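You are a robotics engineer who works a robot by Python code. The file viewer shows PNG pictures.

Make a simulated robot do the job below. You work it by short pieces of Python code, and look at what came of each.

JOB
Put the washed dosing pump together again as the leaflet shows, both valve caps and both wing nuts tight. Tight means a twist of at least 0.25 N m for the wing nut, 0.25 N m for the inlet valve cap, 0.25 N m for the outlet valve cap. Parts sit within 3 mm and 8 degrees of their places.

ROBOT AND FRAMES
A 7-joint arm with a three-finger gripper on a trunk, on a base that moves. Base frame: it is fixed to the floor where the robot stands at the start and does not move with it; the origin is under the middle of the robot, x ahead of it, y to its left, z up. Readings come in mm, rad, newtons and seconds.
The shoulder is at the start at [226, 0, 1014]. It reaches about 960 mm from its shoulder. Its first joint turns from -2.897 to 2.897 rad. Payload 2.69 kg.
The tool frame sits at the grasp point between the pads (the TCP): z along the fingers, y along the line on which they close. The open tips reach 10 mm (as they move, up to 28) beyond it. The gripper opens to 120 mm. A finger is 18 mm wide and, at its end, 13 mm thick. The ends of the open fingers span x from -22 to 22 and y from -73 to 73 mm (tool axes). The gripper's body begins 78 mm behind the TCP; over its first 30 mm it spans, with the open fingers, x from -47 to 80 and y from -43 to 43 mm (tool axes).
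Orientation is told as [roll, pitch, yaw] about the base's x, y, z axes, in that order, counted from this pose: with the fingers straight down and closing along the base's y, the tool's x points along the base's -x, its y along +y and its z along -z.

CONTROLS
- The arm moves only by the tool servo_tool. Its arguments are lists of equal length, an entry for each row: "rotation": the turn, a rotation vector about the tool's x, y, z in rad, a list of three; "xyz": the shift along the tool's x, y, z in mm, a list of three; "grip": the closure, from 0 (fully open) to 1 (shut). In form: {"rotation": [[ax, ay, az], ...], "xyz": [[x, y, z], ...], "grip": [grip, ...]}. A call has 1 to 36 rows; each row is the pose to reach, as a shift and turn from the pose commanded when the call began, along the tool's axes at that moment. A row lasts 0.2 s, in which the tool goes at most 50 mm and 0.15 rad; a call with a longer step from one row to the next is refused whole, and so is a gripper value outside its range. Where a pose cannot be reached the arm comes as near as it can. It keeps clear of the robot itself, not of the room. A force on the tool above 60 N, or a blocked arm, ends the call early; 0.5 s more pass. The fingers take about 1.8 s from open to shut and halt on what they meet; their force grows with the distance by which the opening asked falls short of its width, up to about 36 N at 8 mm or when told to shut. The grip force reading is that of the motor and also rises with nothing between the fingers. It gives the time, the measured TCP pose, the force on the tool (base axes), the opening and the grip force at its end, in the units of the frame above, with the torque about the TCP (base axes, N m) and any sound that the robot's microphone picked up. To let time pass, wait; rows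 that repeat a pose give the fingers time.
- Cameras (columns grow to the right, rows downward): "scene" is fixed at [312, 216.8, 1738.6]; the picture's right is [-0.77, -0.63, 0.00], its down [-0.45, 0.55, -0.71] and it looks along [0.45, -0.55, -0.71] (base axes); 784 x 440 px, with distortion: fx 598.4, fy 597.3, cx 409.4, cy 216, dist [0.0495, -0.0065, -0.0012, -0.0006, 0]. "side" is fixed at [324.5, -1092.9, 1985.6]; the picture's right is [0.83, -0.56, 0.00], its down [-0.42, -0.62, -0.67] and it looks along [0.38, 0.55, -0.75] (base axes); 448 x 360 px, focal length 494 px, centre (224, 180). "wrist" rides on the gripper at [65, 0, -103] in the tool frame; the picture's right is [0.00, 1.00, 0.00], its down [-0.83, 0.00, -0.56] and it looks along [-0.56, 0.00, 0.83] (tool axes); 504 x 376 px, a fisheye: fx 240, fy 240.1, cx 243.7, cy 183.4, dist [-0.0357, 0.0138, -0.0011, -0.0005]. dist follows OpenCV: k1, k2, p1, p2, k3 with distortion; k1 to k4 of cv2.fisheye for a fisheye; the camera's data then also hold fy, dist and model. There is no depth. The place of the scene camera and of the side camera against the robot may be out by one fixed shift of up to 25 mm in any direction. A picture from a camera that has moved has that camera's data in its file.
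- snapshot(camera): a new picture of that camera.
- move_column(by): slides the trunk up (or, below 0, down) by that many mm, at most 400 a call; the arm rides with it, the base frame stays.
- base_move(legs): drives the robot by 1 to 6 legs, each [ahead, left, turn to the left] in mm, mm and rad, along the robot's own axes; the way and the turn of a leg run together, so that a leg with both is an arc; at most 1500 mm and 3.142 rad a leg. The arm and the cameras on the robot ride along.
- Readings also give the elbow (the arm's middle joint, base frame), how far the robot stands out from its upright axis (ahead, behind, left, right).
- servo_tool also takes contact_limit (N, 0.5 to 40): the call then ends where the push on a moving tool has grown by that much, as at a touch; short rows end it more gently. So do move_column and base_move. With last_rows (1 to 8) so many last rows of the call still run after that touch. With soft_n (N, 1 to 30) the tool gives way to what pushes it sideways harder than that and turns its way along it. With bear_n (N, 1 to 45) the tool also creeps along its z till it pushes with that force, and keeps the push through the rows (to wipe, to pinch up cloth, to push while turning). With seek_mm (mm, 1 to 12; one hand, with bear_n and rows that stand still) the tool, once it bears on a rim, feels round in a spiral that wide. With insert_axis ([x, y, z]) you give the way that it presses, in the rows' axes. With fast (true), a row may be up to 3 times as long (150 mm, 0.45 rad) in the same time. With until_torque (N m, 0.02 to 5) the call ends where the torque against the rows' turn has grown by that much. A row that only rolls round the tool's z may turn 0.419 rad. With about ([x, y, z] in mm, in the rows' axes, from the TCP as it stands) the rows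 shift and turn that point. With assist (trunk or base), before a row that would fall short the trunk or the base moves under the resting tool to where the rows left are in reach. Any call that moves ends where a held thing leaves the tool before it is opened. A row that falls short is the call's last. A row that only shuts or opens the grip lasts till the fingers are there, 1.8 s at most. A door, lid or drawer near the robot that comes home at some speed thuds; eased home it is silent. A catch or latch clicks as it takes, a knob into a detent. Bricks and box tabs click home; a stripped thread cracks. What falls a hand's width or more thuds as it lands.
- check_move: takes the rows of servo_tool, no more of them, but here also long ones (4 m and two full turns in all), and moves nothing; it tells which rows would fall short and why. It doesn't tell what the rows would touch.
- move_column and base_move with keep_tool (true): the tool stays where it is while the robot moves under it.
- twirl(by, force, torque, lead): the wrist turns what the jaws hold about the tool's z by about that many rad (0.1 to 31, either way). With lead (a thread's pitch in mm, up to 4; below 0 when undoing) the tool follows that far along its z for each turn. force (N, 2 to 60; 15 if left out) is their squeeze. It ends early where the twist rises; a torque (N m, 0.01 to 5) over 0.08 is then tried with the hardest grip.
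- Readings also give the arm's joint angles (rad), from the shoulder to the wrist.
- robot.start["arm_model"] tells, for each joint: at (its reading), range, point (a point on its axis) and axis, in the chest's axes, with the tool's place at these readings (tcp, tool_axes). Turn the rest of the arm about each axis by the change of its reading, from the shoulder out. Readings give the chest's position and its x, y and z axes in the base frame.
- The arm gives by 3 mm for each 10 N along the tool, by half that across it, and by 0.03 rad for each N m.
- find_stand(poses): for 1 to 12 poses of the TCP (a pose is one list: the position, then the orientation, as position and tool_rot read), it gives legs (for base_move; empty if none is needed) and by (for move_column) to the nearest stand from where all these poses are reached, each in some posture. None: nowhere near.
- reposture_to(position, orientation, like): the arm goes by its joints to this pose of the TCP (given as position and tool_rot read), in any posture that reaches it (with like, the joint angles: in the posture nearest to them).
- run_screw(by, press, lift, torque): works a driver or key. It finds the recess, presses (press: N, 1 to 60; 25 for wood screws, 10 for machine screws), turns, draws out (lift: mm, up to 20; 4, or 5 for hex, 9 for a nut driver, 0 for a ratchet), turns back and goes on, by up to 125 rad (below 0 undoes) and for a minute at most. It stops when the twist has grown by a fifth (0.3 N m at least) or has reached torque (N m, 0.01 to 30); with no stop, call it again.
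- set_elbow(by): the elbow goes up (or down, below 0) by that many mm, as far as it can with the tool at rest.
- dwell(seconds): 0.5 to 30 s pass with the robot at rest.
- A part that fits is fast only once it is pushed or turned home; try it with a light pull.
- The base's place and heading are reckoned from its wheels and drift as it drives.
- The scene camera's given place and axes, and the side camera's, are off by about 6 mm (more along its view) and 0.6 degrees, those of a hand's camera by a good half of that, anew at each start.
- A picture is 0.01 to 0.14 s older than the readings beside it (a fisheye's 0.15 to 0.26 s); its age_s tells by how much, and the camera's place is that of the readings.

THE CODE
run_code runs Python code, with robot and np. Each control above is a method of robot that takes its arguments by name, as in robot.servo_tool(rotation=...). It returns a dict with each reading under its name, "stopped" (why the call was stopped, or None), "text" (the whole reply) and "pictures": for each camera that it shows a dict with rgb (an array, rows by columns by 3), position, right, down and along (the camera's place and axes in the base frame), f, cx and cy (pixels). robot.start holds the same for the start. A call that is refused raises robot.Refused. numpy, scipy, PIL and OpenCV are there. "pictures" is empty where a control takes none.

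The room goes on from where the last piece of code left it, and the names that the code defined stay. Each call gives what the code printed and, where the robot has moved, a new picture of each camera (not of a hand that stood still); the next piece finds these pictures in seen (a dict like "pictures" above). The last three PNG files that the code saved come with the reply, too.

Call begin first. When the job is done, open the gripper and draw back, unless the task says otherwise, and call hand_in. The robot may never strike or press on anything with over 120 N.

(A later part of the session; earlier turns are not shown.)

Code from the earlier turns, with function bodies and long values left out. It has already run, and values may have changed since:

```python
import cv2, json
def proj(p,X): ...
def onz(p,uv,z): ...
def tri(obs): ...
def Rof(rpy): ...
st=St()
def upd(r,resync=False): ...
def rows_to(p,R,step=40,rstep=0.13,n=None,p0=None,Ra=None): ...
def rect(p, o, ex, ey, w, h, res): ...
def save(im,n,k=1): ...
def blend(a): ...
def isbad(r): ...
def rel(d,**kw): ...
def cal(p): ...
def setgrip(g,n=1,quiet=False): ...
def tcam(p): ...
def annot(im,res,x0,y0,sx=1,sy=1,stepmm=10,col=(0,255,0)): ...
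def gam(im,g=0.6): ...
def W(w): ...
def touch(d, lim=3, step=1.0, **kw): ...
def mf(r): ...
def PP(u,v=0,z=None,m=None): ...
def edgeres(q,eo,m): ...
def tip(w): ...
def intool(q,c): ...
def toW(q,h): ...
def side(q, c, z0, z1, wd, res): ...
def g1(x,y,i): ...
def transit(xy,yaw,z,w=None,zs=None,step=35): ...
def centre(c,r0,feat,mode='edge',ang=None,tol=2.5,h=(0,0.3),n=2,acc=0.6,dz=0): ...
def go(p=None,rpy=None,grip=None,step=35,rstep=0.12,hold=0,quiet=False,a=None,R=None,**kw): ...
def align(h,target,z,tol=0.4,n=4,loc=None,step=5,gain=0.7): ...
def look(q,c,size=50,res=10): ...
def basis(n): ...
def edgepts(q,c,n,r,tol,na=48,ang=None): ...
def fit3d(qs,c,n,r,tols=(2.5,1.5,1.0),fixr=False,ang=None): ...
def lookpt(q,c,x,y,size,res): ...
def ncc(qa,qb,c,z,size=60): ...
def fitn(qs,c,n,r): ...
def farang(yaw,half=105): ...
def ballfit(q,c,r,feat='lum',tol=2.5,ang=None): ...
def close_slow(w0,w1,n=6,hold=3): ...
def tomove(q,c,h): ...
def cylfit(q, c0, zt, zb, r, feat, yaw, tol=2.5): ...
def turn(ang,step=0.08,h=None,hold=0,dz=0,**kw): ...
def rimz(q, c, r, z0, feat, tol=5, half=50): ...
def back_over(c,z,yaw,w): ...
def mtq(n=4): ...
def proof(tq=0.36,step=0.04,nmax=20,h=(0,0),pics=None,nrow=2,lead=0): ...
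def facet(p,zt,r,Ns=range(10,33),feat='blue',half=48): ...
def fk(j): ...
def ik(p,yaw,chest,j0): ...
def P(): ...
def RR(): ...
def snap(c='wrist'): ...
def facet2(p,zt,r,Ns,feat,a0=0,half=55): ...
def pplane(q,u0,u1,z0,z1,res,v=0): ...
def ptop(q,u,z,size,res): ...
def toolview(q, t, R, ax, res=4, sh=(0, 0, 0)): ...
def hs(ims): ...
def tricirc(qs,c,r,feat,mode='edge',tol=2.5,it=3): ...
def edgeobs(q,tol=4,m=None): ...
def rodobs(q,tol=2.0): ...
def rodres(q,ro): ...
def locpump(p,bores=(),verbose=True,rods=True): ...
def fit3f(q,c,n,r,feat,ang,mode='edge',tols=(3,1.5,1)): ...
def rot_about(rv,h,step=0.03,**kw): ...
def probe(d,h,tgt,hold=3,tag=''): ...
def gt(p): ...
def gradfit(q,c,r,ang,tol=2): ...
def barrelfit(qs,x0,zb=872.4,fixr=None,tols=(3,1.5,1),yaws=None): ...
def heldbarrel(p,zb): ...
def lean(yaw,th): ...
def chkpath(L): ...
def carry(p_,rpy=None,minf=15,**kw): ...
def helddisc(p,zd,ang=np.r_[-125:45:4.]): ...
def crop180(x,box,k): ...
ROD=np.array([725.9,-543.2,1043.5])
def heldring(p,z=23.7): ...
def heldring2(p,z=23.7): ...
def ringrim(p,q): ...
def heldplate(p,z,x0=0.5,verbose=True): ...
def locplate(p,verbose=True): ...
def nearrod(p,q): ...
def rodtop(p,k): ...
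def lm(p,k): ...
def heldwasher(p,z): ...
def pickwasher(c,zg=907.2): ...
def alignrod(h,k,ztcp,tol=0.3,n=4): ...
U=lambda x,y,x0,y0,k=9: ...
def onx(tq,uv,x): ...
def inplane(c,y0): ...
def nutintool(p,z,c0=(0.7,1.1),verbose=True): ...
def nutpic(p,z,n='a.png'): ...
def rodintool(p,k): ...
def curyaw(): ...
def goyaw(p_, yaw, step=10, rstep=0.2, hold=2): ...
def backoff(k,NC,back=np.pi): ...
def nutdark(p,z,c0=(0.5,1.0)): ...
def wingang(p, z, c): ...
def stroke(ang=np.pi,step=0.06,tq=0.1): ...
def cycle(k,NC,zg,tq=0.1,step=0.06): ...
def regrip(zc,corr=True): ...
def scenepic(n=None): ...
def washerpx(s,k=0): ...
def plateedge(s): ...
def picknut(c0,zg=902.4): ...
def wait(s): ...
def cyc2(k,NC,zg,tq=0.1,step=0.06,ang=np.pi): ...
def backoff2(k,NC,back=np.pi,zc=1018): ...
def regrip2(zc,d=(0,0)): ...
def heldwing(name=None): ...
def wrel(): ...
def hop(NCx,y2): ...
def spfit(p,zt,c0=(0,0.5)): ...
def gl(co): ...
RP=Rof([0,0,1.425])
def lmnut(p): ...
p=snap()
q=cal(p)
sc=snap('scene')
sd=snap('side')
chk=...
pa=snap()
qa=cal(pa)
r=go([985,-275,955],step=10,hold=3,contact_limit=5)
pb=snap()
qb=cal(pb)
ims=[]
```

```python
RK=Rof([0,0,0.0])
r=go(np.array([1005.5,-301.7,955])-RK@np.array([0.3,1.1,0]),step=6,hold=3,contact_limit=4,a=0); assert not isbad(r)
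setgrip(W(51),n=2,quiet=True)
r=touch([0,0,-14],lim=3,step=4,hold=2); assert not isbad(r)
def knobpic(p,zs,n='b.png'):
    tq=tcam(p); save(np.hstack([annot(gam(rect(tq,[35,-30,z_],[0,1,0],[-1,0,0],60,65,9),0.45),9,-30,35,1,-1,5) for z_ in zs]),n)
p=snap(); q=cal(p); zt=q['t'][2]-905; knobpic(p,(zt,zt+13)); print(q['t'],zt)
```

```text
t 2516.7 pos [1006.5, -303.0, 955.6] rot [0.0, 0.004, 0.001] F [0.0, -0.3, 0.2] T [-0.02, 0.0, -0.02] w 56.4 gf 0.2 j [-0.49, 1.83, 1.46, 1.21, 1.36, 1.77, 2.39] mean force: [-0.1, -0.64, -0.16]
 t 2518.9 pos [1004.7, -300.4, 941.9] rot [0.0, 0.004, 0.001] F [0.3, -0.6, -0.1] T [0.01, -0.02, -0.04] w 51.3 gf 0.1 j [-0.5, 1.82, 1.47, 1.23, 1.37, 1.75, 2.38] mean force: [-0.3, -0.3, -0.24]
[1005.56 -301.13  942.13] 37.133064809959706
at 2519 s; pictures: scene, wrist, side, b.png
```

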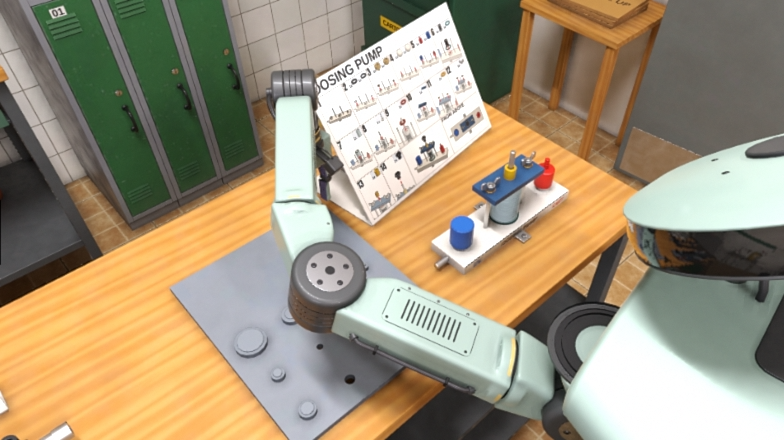

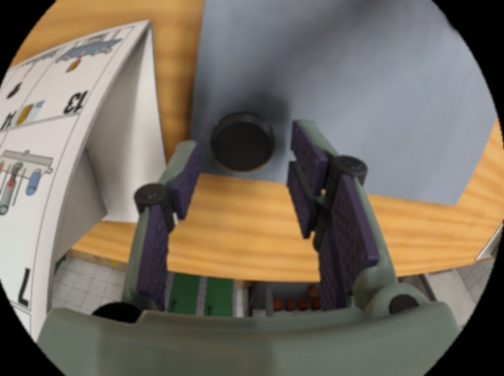

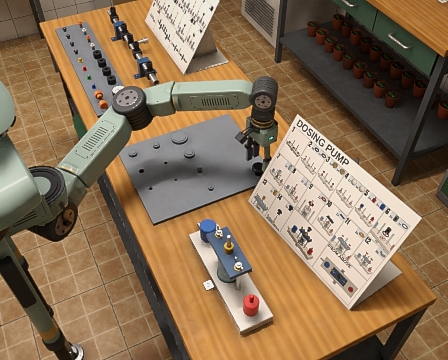

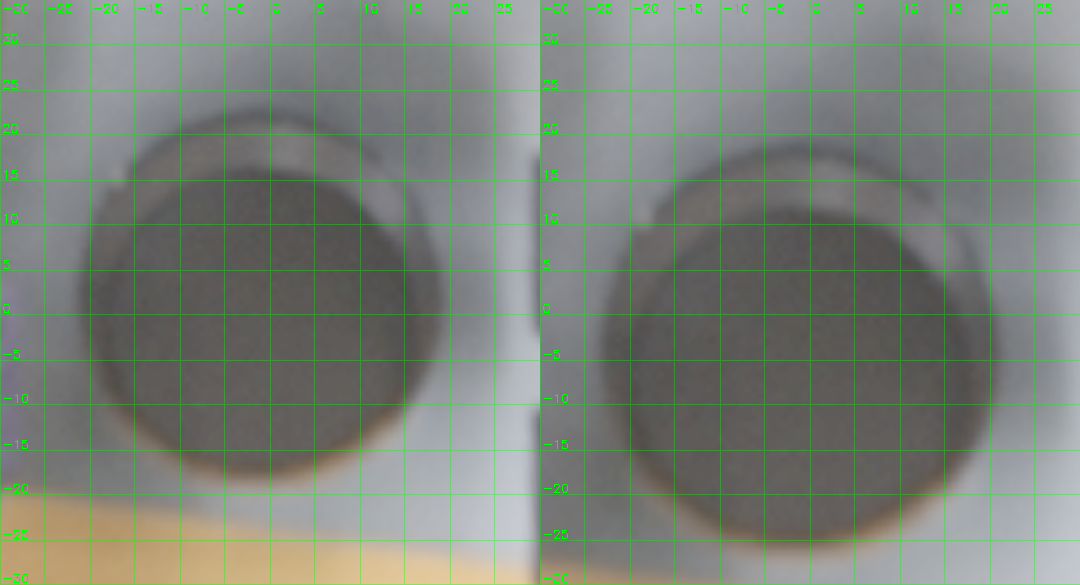

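```python
r=rel(RR()@np.array([-0.9,-2.1,0]),step=2,hold=2,a=0,contact_limit=4); assert not isbad(r)
q=cal(snap())
r=touch([0,0,911-q['t'][2]],lim=3,step=3,hold=2); assert not isbad(r)
p=snap(); q=cal(p); zt=q['t'][2]-905; knobpic(p,(zt,zt+6),'a.png'); print(q['t'],zt)
setgrip(W(45),quiet=True); r=setgrip(W(36),n=3)
p=snap(); q=cal(p); zt=q['t'][2]-905; knobpic(p,(zt,zt+6)); print(q['t'],zt)
```

```text
t 2519.9 pos [1006.0, -303.1, 941.0] rot [0.0, 0.004, 0.001] F [-0.7, 0.0, 0.5] T [0.02, 0.02, 0.02] w 51.3 gf 0.0 j [-0.49, 1.82, 1.47, 1.23, 1.37, 1.75, 2.38] mean force: [-0.25, -0.29, 0.12]
 t 2522.7 pos [1005.1, -302.4, 911.6] rot [0.0, 0.004, 0.001] F [0.5, 0.0, -0.2] T [0.02, -0.02, 0.01] w 51.3 gf 0.1 j [-0.51, 1.78, 1.49, 1.27, 1.4, 1.7, 2.36] mean force: [0.03, -0.45, -0.04]
[1006.43 -303.18  910.89] 5.892235176475424
 t 2524.5 pos [1005.1, -302.4, 911.6] rot [0.0, 0.004, 0.001] F [0.0, 0.1, 0.4] T [-0.02, 0.04, 0.0] w 40.8 gf 16.9 j [-0.51, 1.78, 1.49, 1.27, 1.4, 1.7, 2.36] mean force: [0.18, -0.13, -0.01]
[1006.38 -303.18  910.89] 5.892237726622739
at 2525 s; pictures: scene, wrist, side, a.png, b.png
```

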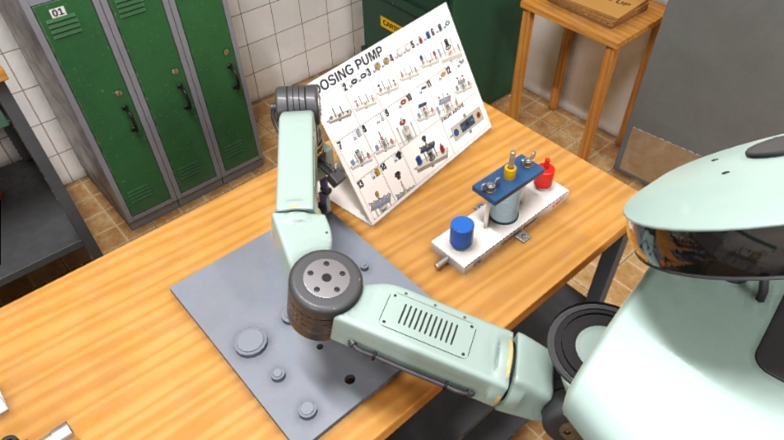

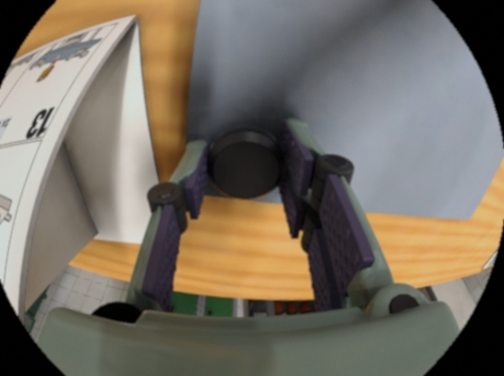

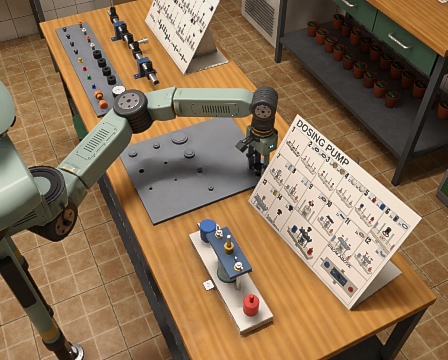

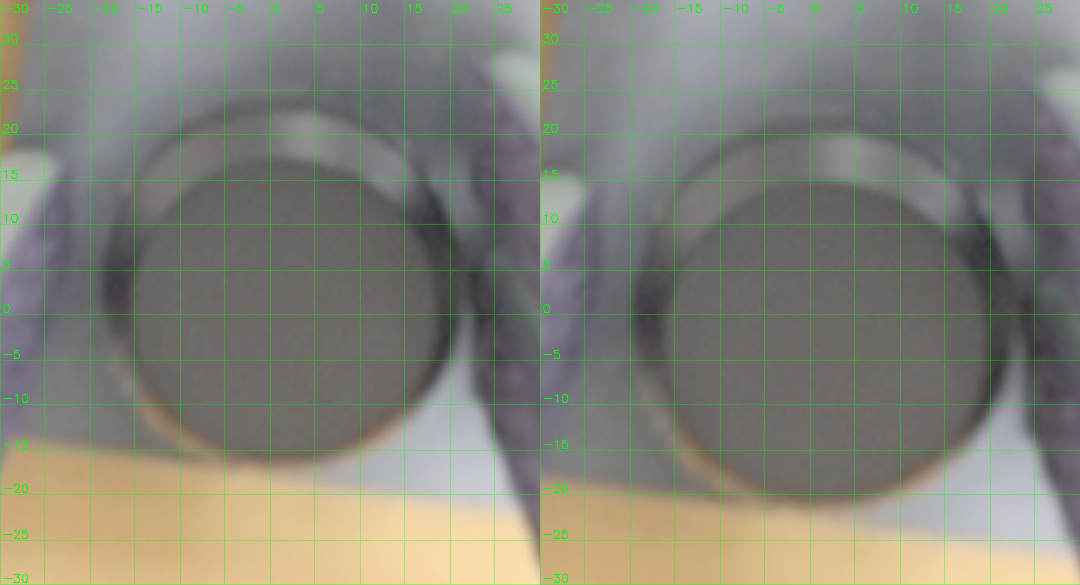

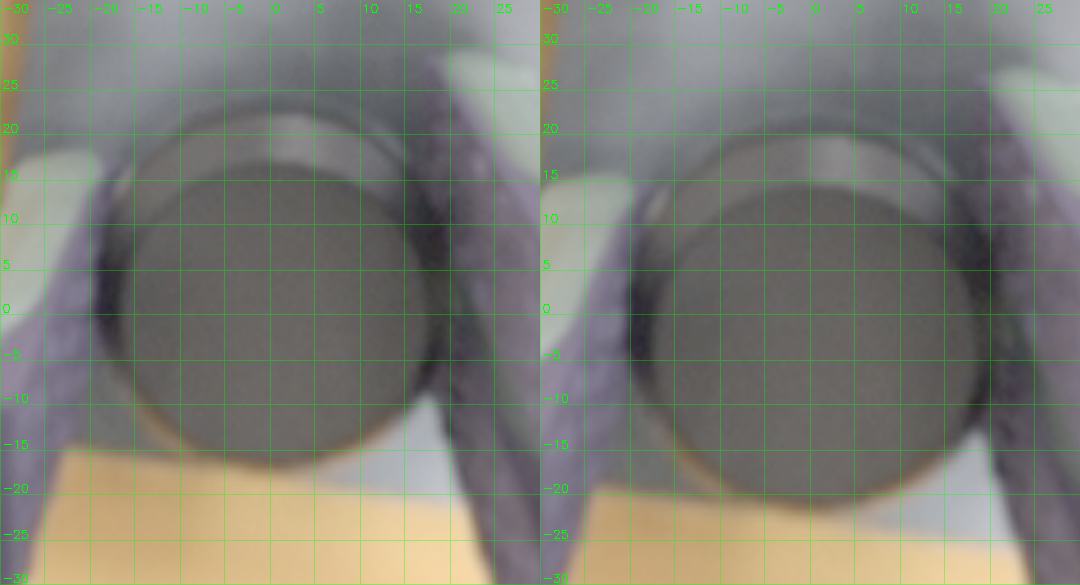

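```python
r=setgrip(W(31),n=2); blend(1)
carry(st.cp+[0,0,10],step=3,hold=1,contact_limit=5); wait(3)
carry(st.cp+[-15,40,12],step=8,quiet=True); wait(1.5)
carry([880,-250,938],step=15,quiet=True); wait(2)
carry([830,-290,965],[0,0,1.425],step=12,hold=2); wait(2)
p=snap(); knobpic(p,(5.9,11.9))
sc=snap('scene'); sd=snap('side'); q=cal(p)
u=proj(sc,toW(q,[0,0,20])); v=proj(sd,toW(q,[0,0,20])); print(u,v)
save(np.hstack([cv2.resize(s_['rgb'][int(w_[1])-35:int(w_[1])+35,int(w_[0])-35:int(w_[0])+35],None,fx=8,fy=8,interpolation=cv2.INTER_CUBIC) for s_,w_ in ((sc,u),(sd,v))]),'a.png')
```

```text
t 2525.3 pos [1005.1, -302.4, 911.6] rot [0.0, 0.004, 0.001] F [0.0, 0.5, 0.2] T [-0.01, 0.0, 0.0] w 40.8 gf 34.4 j [-0.51, 1.78, 1.49, 1.27, 1.4, 1.7, 2.36] mean force: [0.25, 0.28, 0.03]
 t 2526.5 pos [1005.9, -303.4, 920.9] rot [0.0, 0.002, 0.001] F [-0.8, -0.5, -0.3] T [0.02, -0.02, 0.0] w 40.8 gf 35.1 j [-0.5, 1.79, 1.48, 1.25, 1.39, 1.72, 2.37]
  wait: w 40.8 gf 34.6
  wait: w 40.8 gf 34.6
  wait: w 40.8 gf 34.5
 t 2539.5 pos [828.8, -290.0, 964.3] rot [-0.004, 0.0, 1.422] F [-0.2, 0.2, -0.2] T [-0.01, 0.0, 0.01] w 40.8 gf 35.0 j [-0.88, 1.94, 1.33, 1.94, 1.14, 1.65, 0.61] mean force: [-0.06, -0.7, -0.18]
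  wait: w 40.8 gf 34.6
[365.39 246.53] [212.23 175.81]
at 2542 s; pictures: scene, wrist, side, b.png, a.png
```

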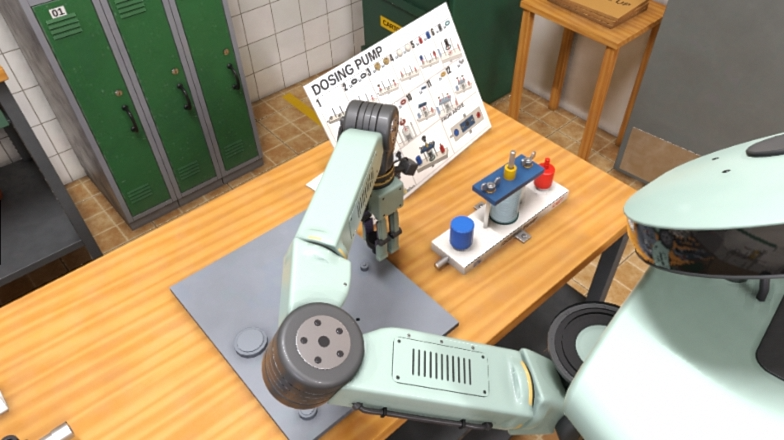

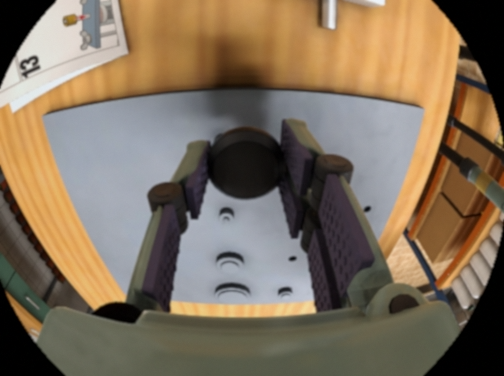

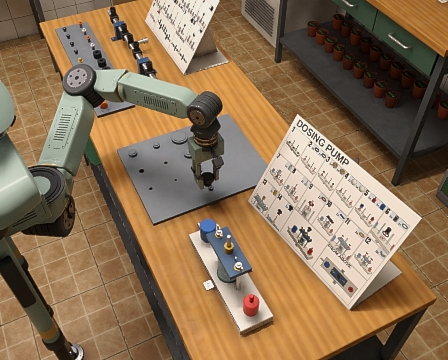

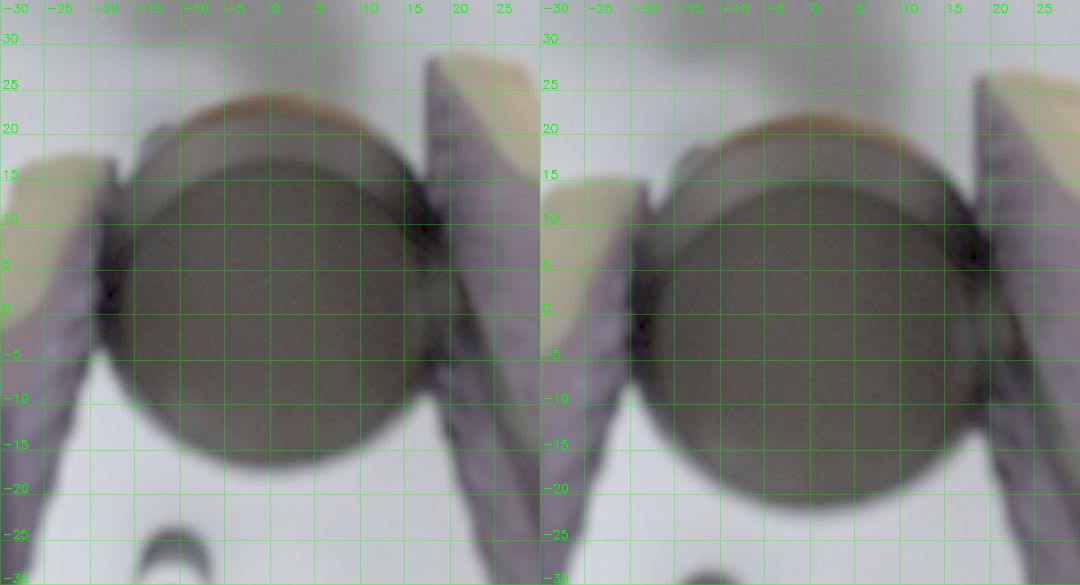

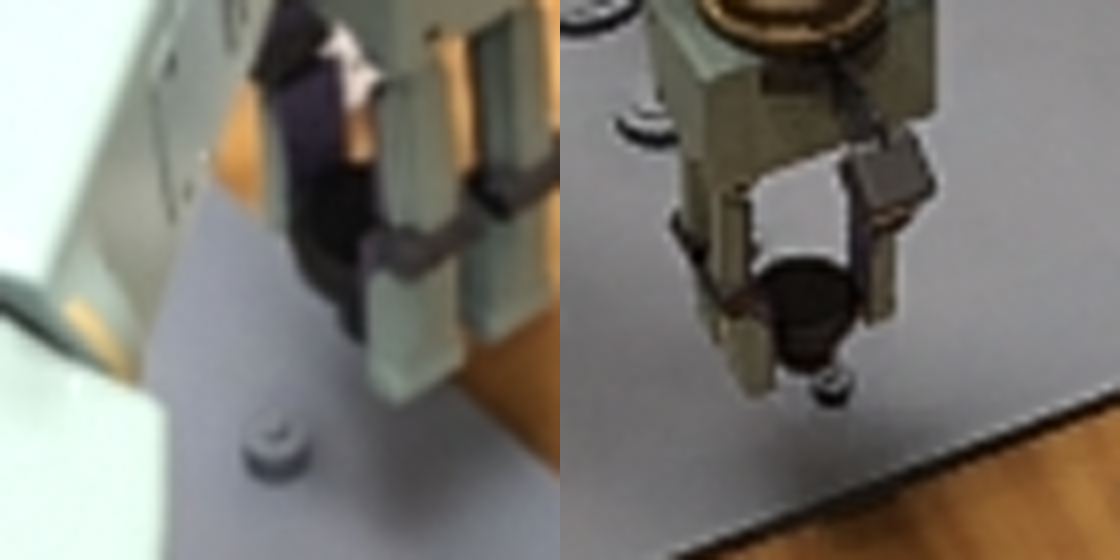

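```python
hK=np.array([0.1,0.3,38.5])
carry([815,-330,1010],step=12,quiet=True); wait(1.5)
carry([815,-390,1055],step=15,quiet=True); wait(1)
carry(PP(-30,75,1094),step=15,quiet=True)
tgt=np.r_[ROD[:2],1093]-RP@np.array([hK[0]+23,hK[1],0])
carry(tgt,[0,0,1.425],step=12,hold=3)
p=snap(); q=cal(p); tq=tcam(p); c=intool(q,ROD); print(c,q['t'],lm(p,0),lmnut(p))
save(annot(gam(rect(tq,[50,-25,c[2]],[0,1,0],[-1,0,0],50,60,12),0.8),12,-25,50,1,-1,5),'a.png'); knobpic(p,(5.9,11.9)); s=scenepic('c.png')
```

```text
wait: w 40.8 gf 34.6
  wait: w 40.8 gf 34.5
 t 2551.6 pos [729.7, -520.3, 1092.2] rot [0.002, -0.002, 1.428] F [-0.8, 0.1, 0.7] T [0.0, -0.02, 0.01] w 40.8 gf 34.7 j [-0.22, 2.07, 1.18, 1.64, 1.01, 1.88, 0.1] mean force: [-0.31, 0.05, -0.44]
[23.33  1.15 48.08] [ 730.39 -520.42 1091.64] (array([27.16,  1.46, 48.08]), np.float64(7.0090685444491445)) (array([ 75.94,   1.94, 105.13]), np.float64(10.623100914982672), 0.08785689409186581)
at 2552 s; pictures: scene, wrist, side, a.png, b.png, c.png
```

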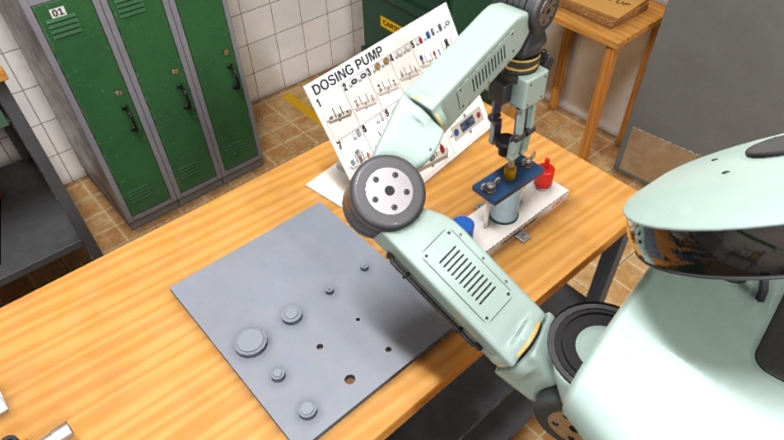

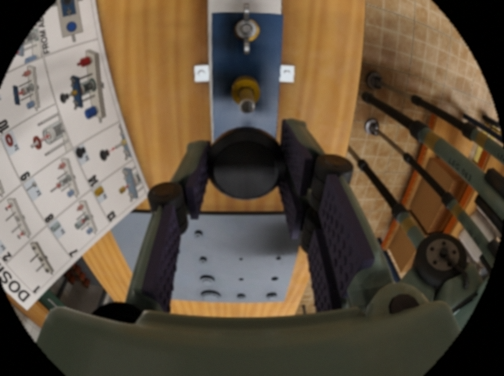

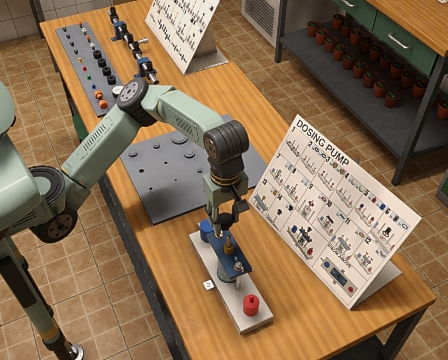

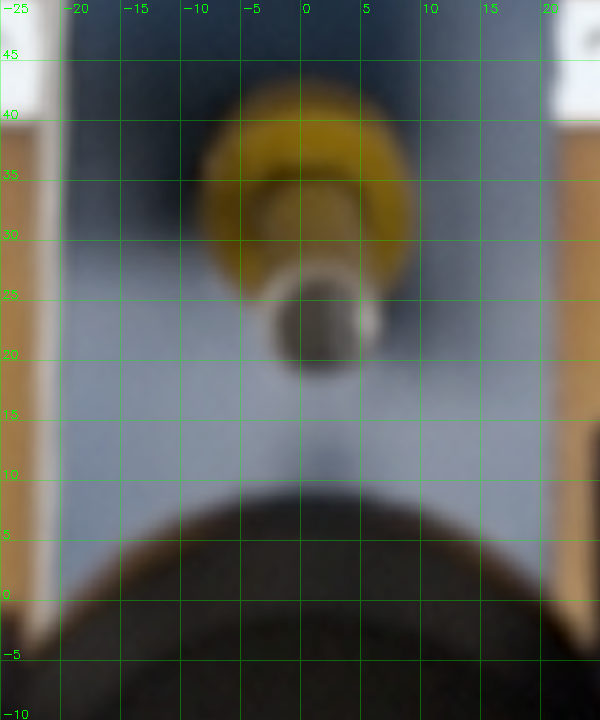

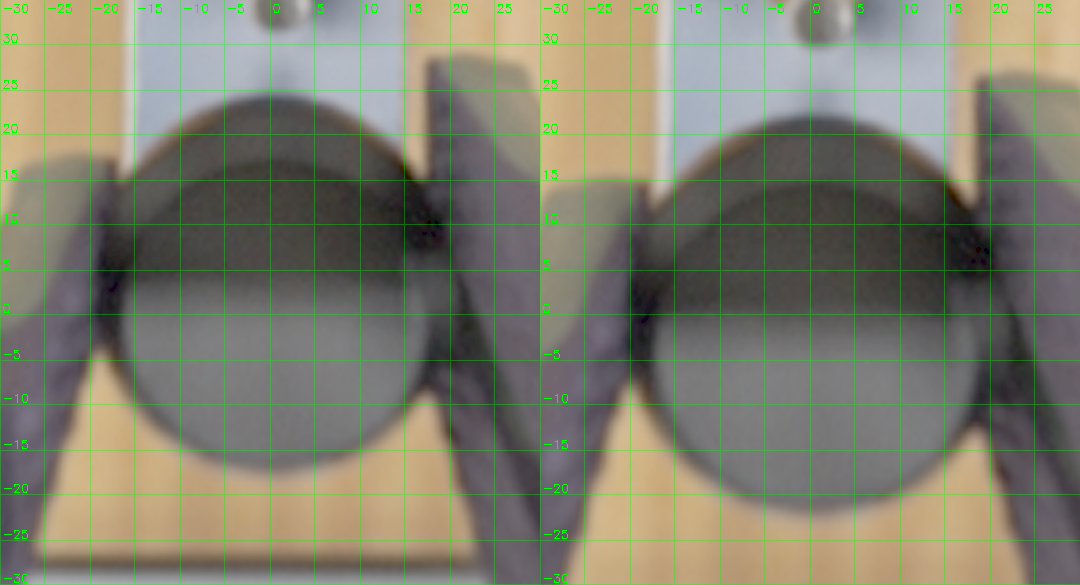

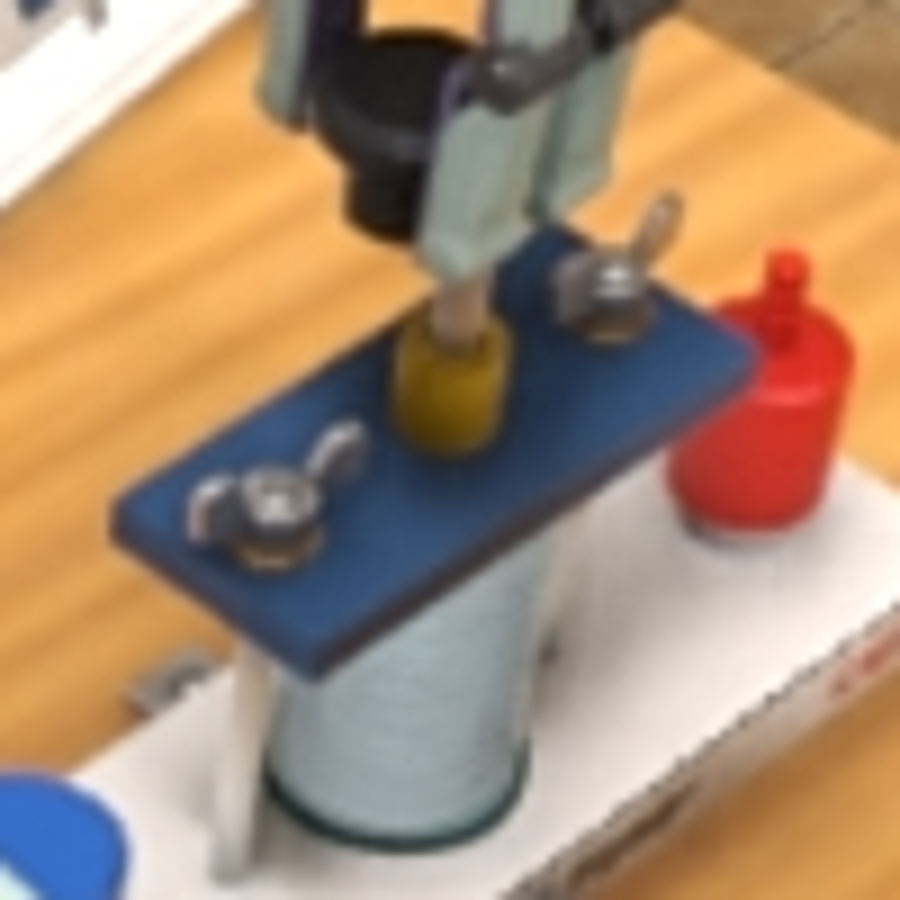

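```python
n0=lmnut(p); rod0=np.array([23.6,1.7,c[2]])
carry(st.cp+RR()@np.array([rod0[0]-hK[0],rod0[1]-hK[1],0]),step=6,hold=3,a=0)
p=snap(); n1=lmnut(p); e=rod0+n1[0]-n0[0]; print('rod now',e.round(2))
if np.hypot(e[0]-hK[0],e[1]-hK[1])>0.4:
    carry(st.cp+RR()@np.array([e[0]-hK[0],e[1]-hK[1],0]),step=2,hold=3,a=0)
    p=snap(); n1=lmnut(p); e=rod0+n1[0]-n0[0]; print('rod now',e.round(2))
r=touch([0,0,-17],lim=2.0,step=0.7,hold=2); print(r['stopped'],r.get('sound'))
p=snap(); q=cal(p); n1=lmnut(p); print(q['t'],(rod0+n1[0]-n0[0]).round(2)); knobpic(p,(5.9,11.9)); s=scenepic('c.png')
```

```text
t 2553.1 pos [726.4, -542.2, 1092.6] rot [0.001, -0.002, 1.428] F [0.1, 0.3, 0.3] T [0.01, -0.01, -0.04] w 40.8 gf 34.1 j [-0.16, 2.09, 1.21, 1.6, 1.02, 1.87, 0.09] mean force: [0.43, 0.06, -0.46]
rod now [ 0.25  0.06 49.23]
 t 2558.7 pos [723.8, -542.8, 1074.8] rot [0.002, -0.002, 1.428] F [-0.1, 0.3, -0.5] T [0.01, -0.03, 0.03] w 40.8 gf 34.9 j [-0.16, 2.07, 1.23, 1.64, 1.03, 1.84, 0.08] mean force: [0.03, 0.2, -0.48]
None None
[ 724.81 -543.6  1074.71] [-0.39 -0.75 31.18]
at 2559 s; pictures: scene, wrist, side, b.png, c.png
```

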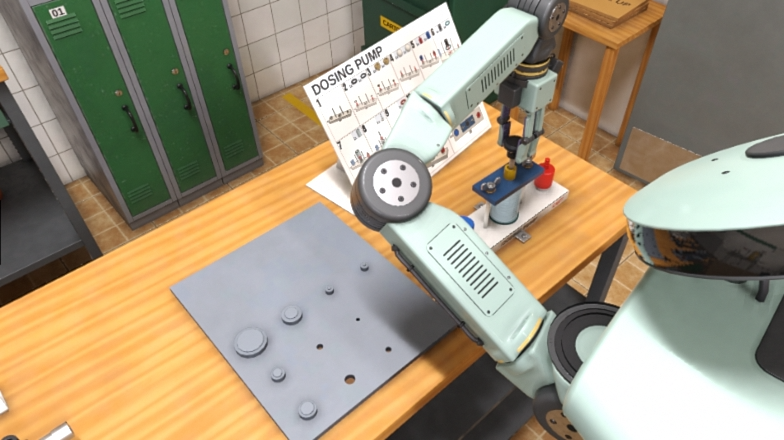

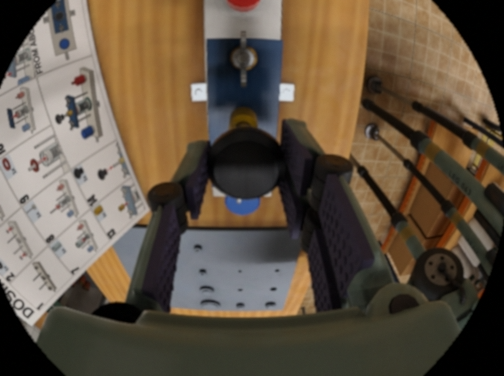

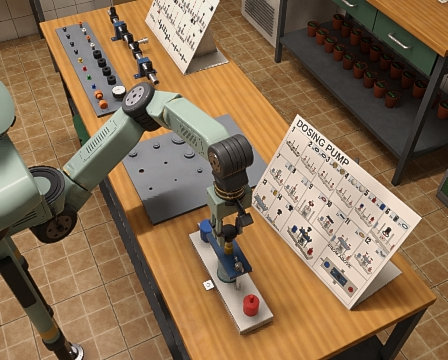

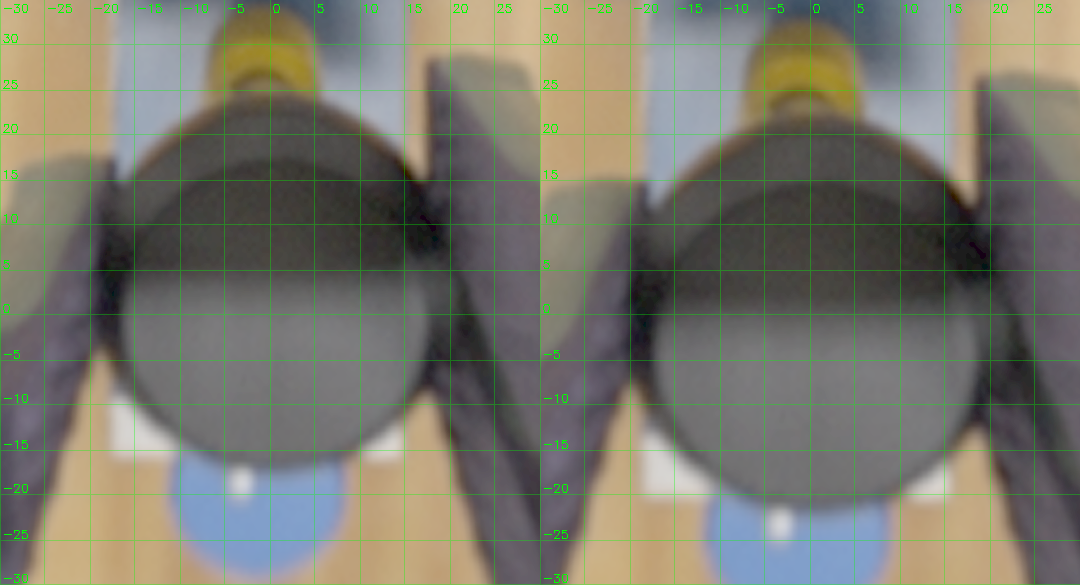

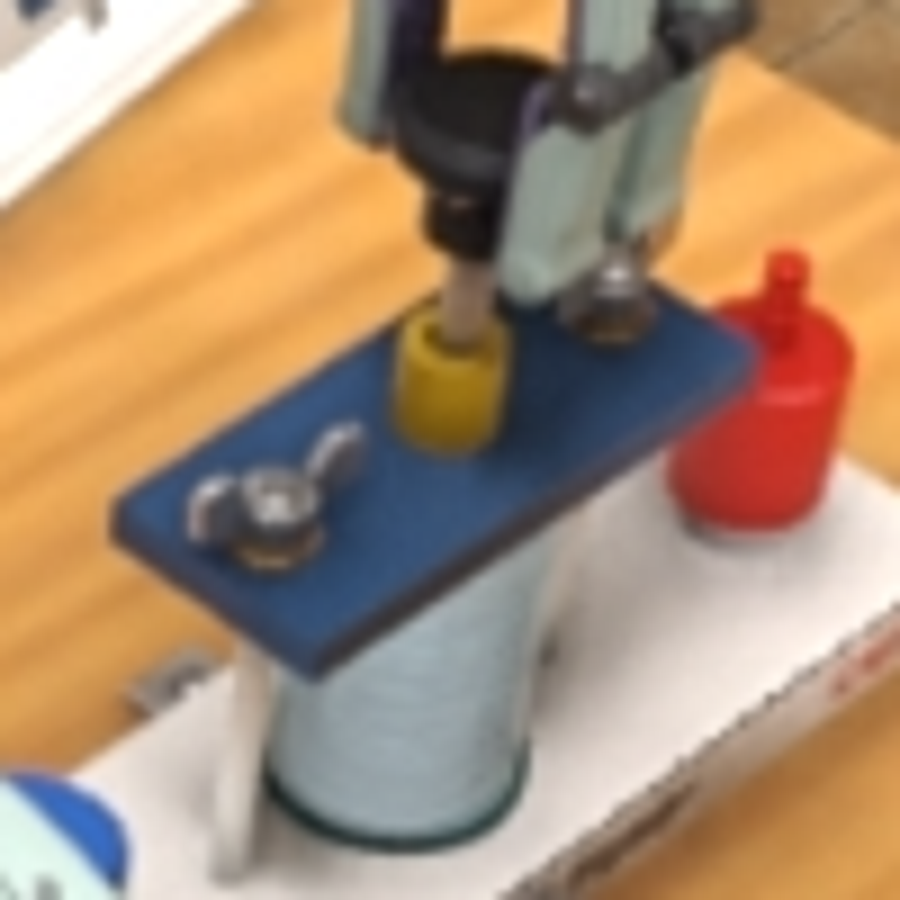

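```python
carry(st.cp+RR()@np.array([-0.4,-0.9,0]),step=1,hold=2,a=0)
r=touch([0,0,-16],lim=2.0,step=0.6,hold=2); print(r['stopped'],r.get('sound'))
p=snap(); q=cal(p); n1=lmnut(p); print(q['t'],(rod0+n1[0]-n0[0]).round(2)); knobpic(p,(5.9,11.9)); s=scenepic('c.png')
T,F=mtq(2); print(F.round(2))
```

```text
t 2559.4 pos [724.7, -542.9, 1074.4] rot [0.002, -0.002, 1.428] F [0.1, 0.0, 0.4] T [0.0, 0.02, -0.02] w 40.8 gf 34.4 j [-0.17, 2.06, 1.23, 1.64, 1.03, 1.84, 0.08] mean force: [0.32, 0.11, -0.37]
 t 2561.9 pos [724.8, -542.6, 1072.7] rot [0.001, -0.002, 1.428] F [-0.7, -0.1, 1.3] T [-0.04, -0.01, 0.01] w 40.8 gf 34.4 j [-0.17, 2.06, 1.23, 1.65, 1.04, 1.84, 0.08] heard: snap stopped in row 10: the force on the tool changed by as much as was asked; the commanded pose now lies on the row's line, as far along as the tool got
stopped in row 10: the force on the tool changed by as much as was asked; the commanded pose now lies on the row's line, as far along as the tool got None
[ 725.8  -543.15 1071.73] [-0.58  0.71 28.25]
[ 0.08 -0.08  1.49]
at 2563 s; pictures: scene, wrist, side, b.png, c.png
```

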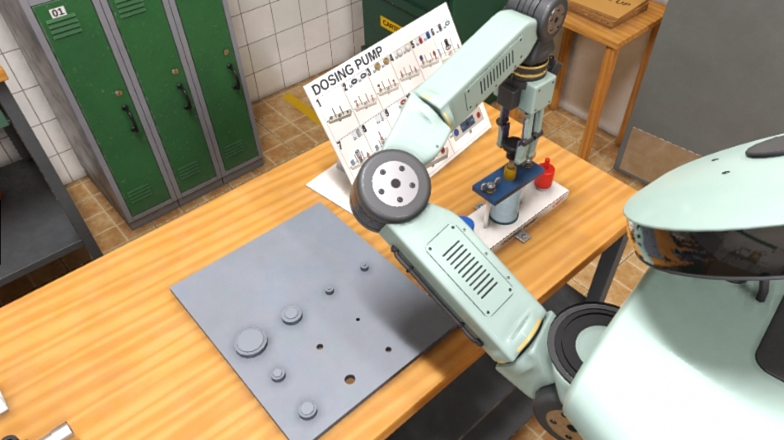

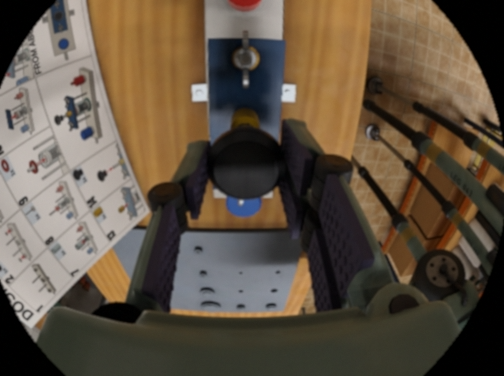

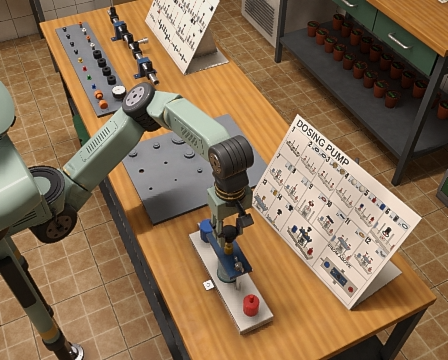

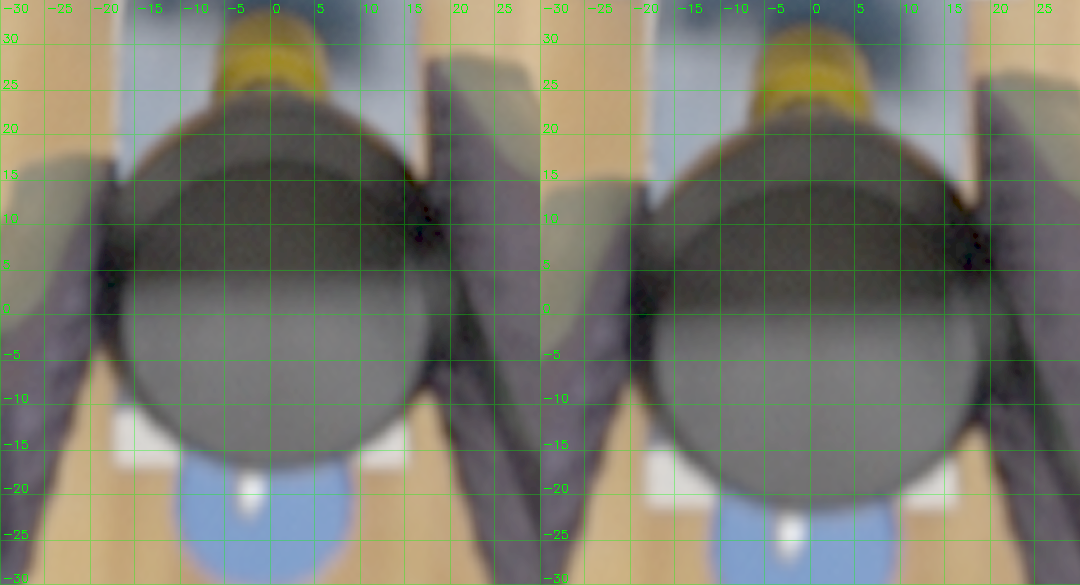

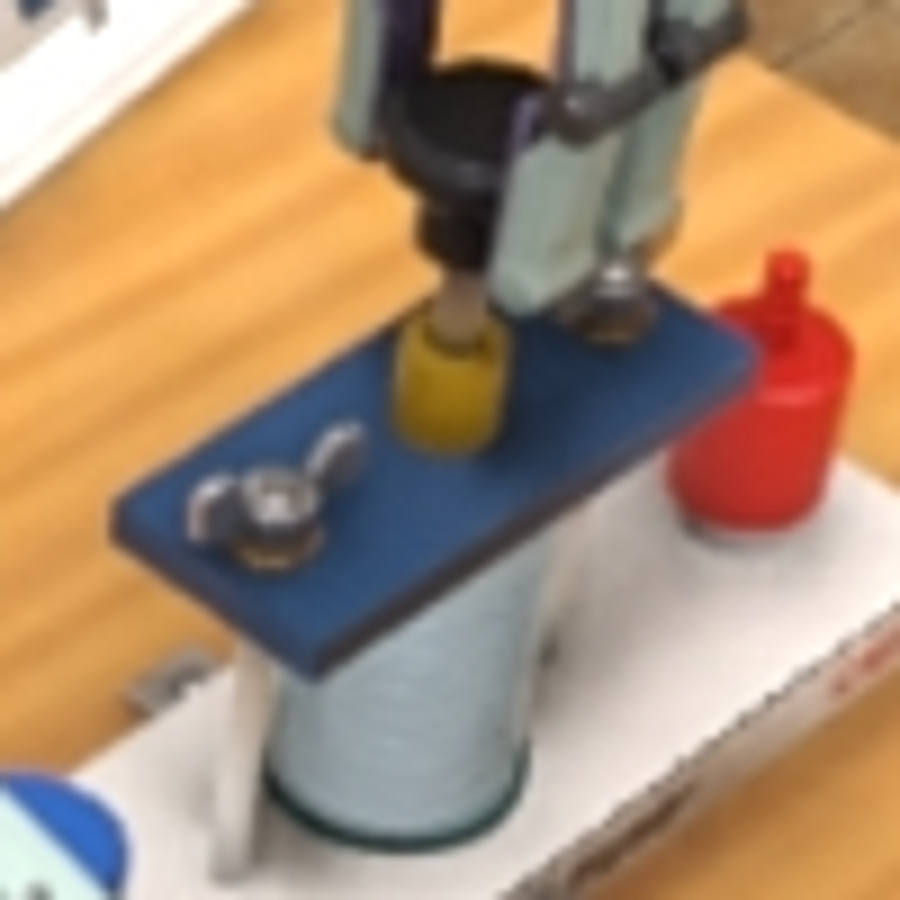

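```python
def zf():
    r=upd(robot.dwell(seconds=0.6)); p_=snap(); n_=lmnut(p_); return round(cal(p_)['t'][2],1),np.round(mf(r),1),r.get('heard')
print(r.keys())
for i in range(8):
    r=rel([0,0,-2],step=0.7,hold=1,a=0,quiet=True,contact_limit=8)
    o=zf(); print(o,r.get('heard'),r['stopped'])
    if isbad(r) or o[1][2]>12: break
p=snap(); knobpic(p,(5.9,11.9)); s=scenepic('c.png')
```

```text
dict_keys(['stopped', 'text', 'time', 'position', 'tool_rot', 'wrist_force', 'wrist_torque', 'gripper_width', 'gripper_force', 'joint angles', 'elbow', "joints allow a turn about the tool's z of", 'trunk travel left (down, up)', 'robot x, y, heading', 'stands out', 'chest position', 'chest axes', 'heard', 'stopped in row 10', 'pictures'])
(np.float64(1071.2), array([ 1.1, -0.8,  7.5]), None) None None
(np.float64(1071.1), array([0.4, 0.2, 9.5]), None) None None
(np.float64(1071.1), array([ 0.5, -1.2, 14. ]), None) None None
at 2568 s; pictures: scene, wrist, side, b.png, c.png
```

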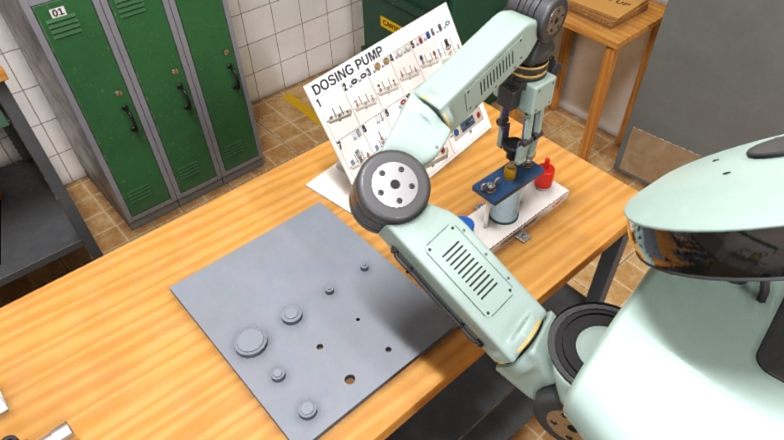

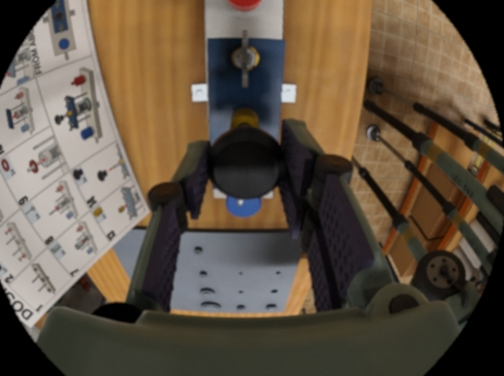

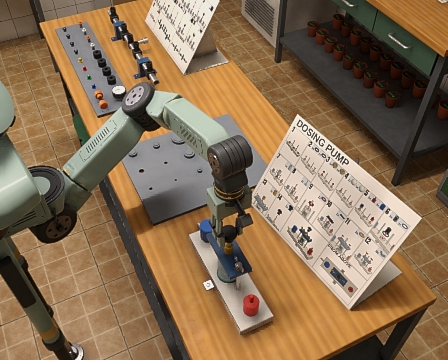

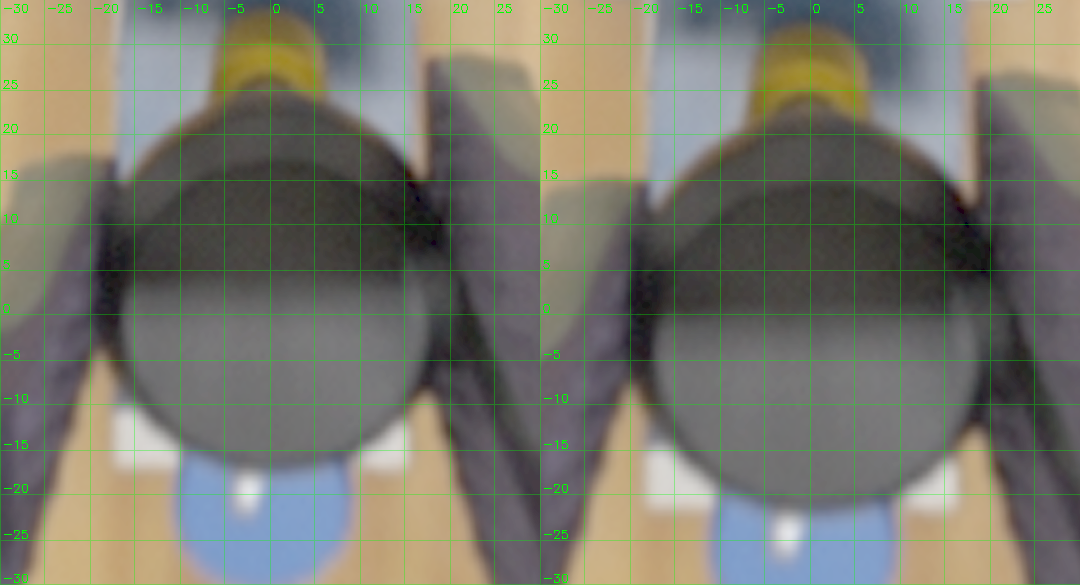

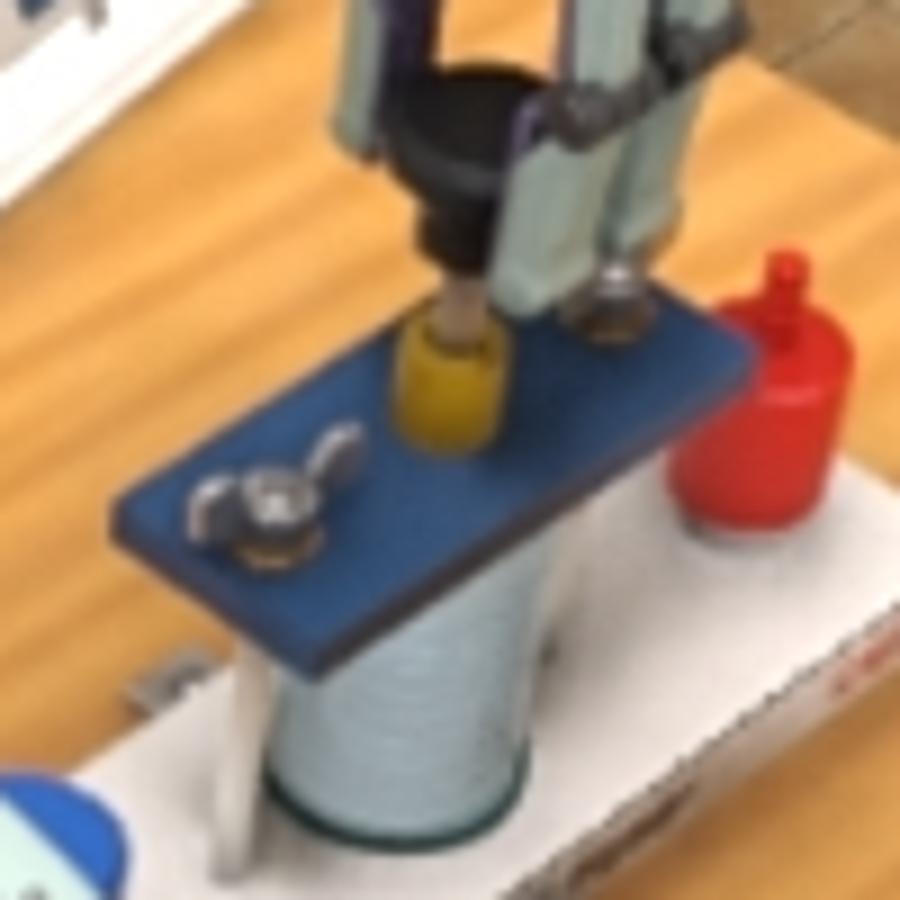

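```python
for i in range(3):
    r=rel([0,0,-1.5],step=0.5,hold=1,a=0,quiet=True,contact_limit=8)
    o=zf(); print(o,r.get('heard'),r['stopped'])
    if isbad(r) or o[1][2]>22: break
z0=o[0]
for i in range(12):
    r=rel([0,0,1.5],step=0.75,hold=1,a=0,quiet=True,contact_limit=10)
    o=zf(); print(o,r.get('heard'),r['stopped'])
    if isbad(r) or o[1][2]<-4 or o[0]>z0+3.5: break
r=upd(robot.dwell(seconds=5)); print('mean force',mf(r))
p=snap(); knobpic(p,(5.9,11.9)); s=scenepic('c.png')
```

```text
(np.float64(1071.1), array([ 1.1,  0.3, 16.2]), None) None None
(np.float64(1071.1), array([ 0.4,  0. , 20.8]), None) None None
(np.float64(1071.9), array([ 1.8,  0.2, 22.5]), None) None None
(np.float64(1071.6), array([ 0.8, -0. , 20.2]), None) None None
(np.float64(1071.7), array([ 0.7,  1.1, 17.7]), None) None None
(np.float64(1071.7), array([ 1.5,  0.3, 13.6]), None) None None
(np.float64(1071.1), array([-0. , -0.7, 11.3]), None) None None
(np.float64(1071.5), array([-0.1,  0.6,  9.2]), None) None None
(np.float64(1071.9), array([-0.3,  0.7,  4.7]), None) None None
(np.float64(1071.5), array([-0. , -0.1,  0.2]), None) None None
(np.float64(1072.3), array([ 0. , -0.5, -1. ]), None) None None
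(np.float64(1073.0), array([ 0.1, -0.1, -1.1]), None) None None
(np.float64(1074.9), array([-0.2,  0.4, -1.1]), None) None None
(np.float64(1076.6), array([ 0. , -0.3, -1.1]), None) None None
mean force [ 0.01 -0.11 -1.16]
at 2596 s; pictures: scene, wrist, side, b.png, c.png
```

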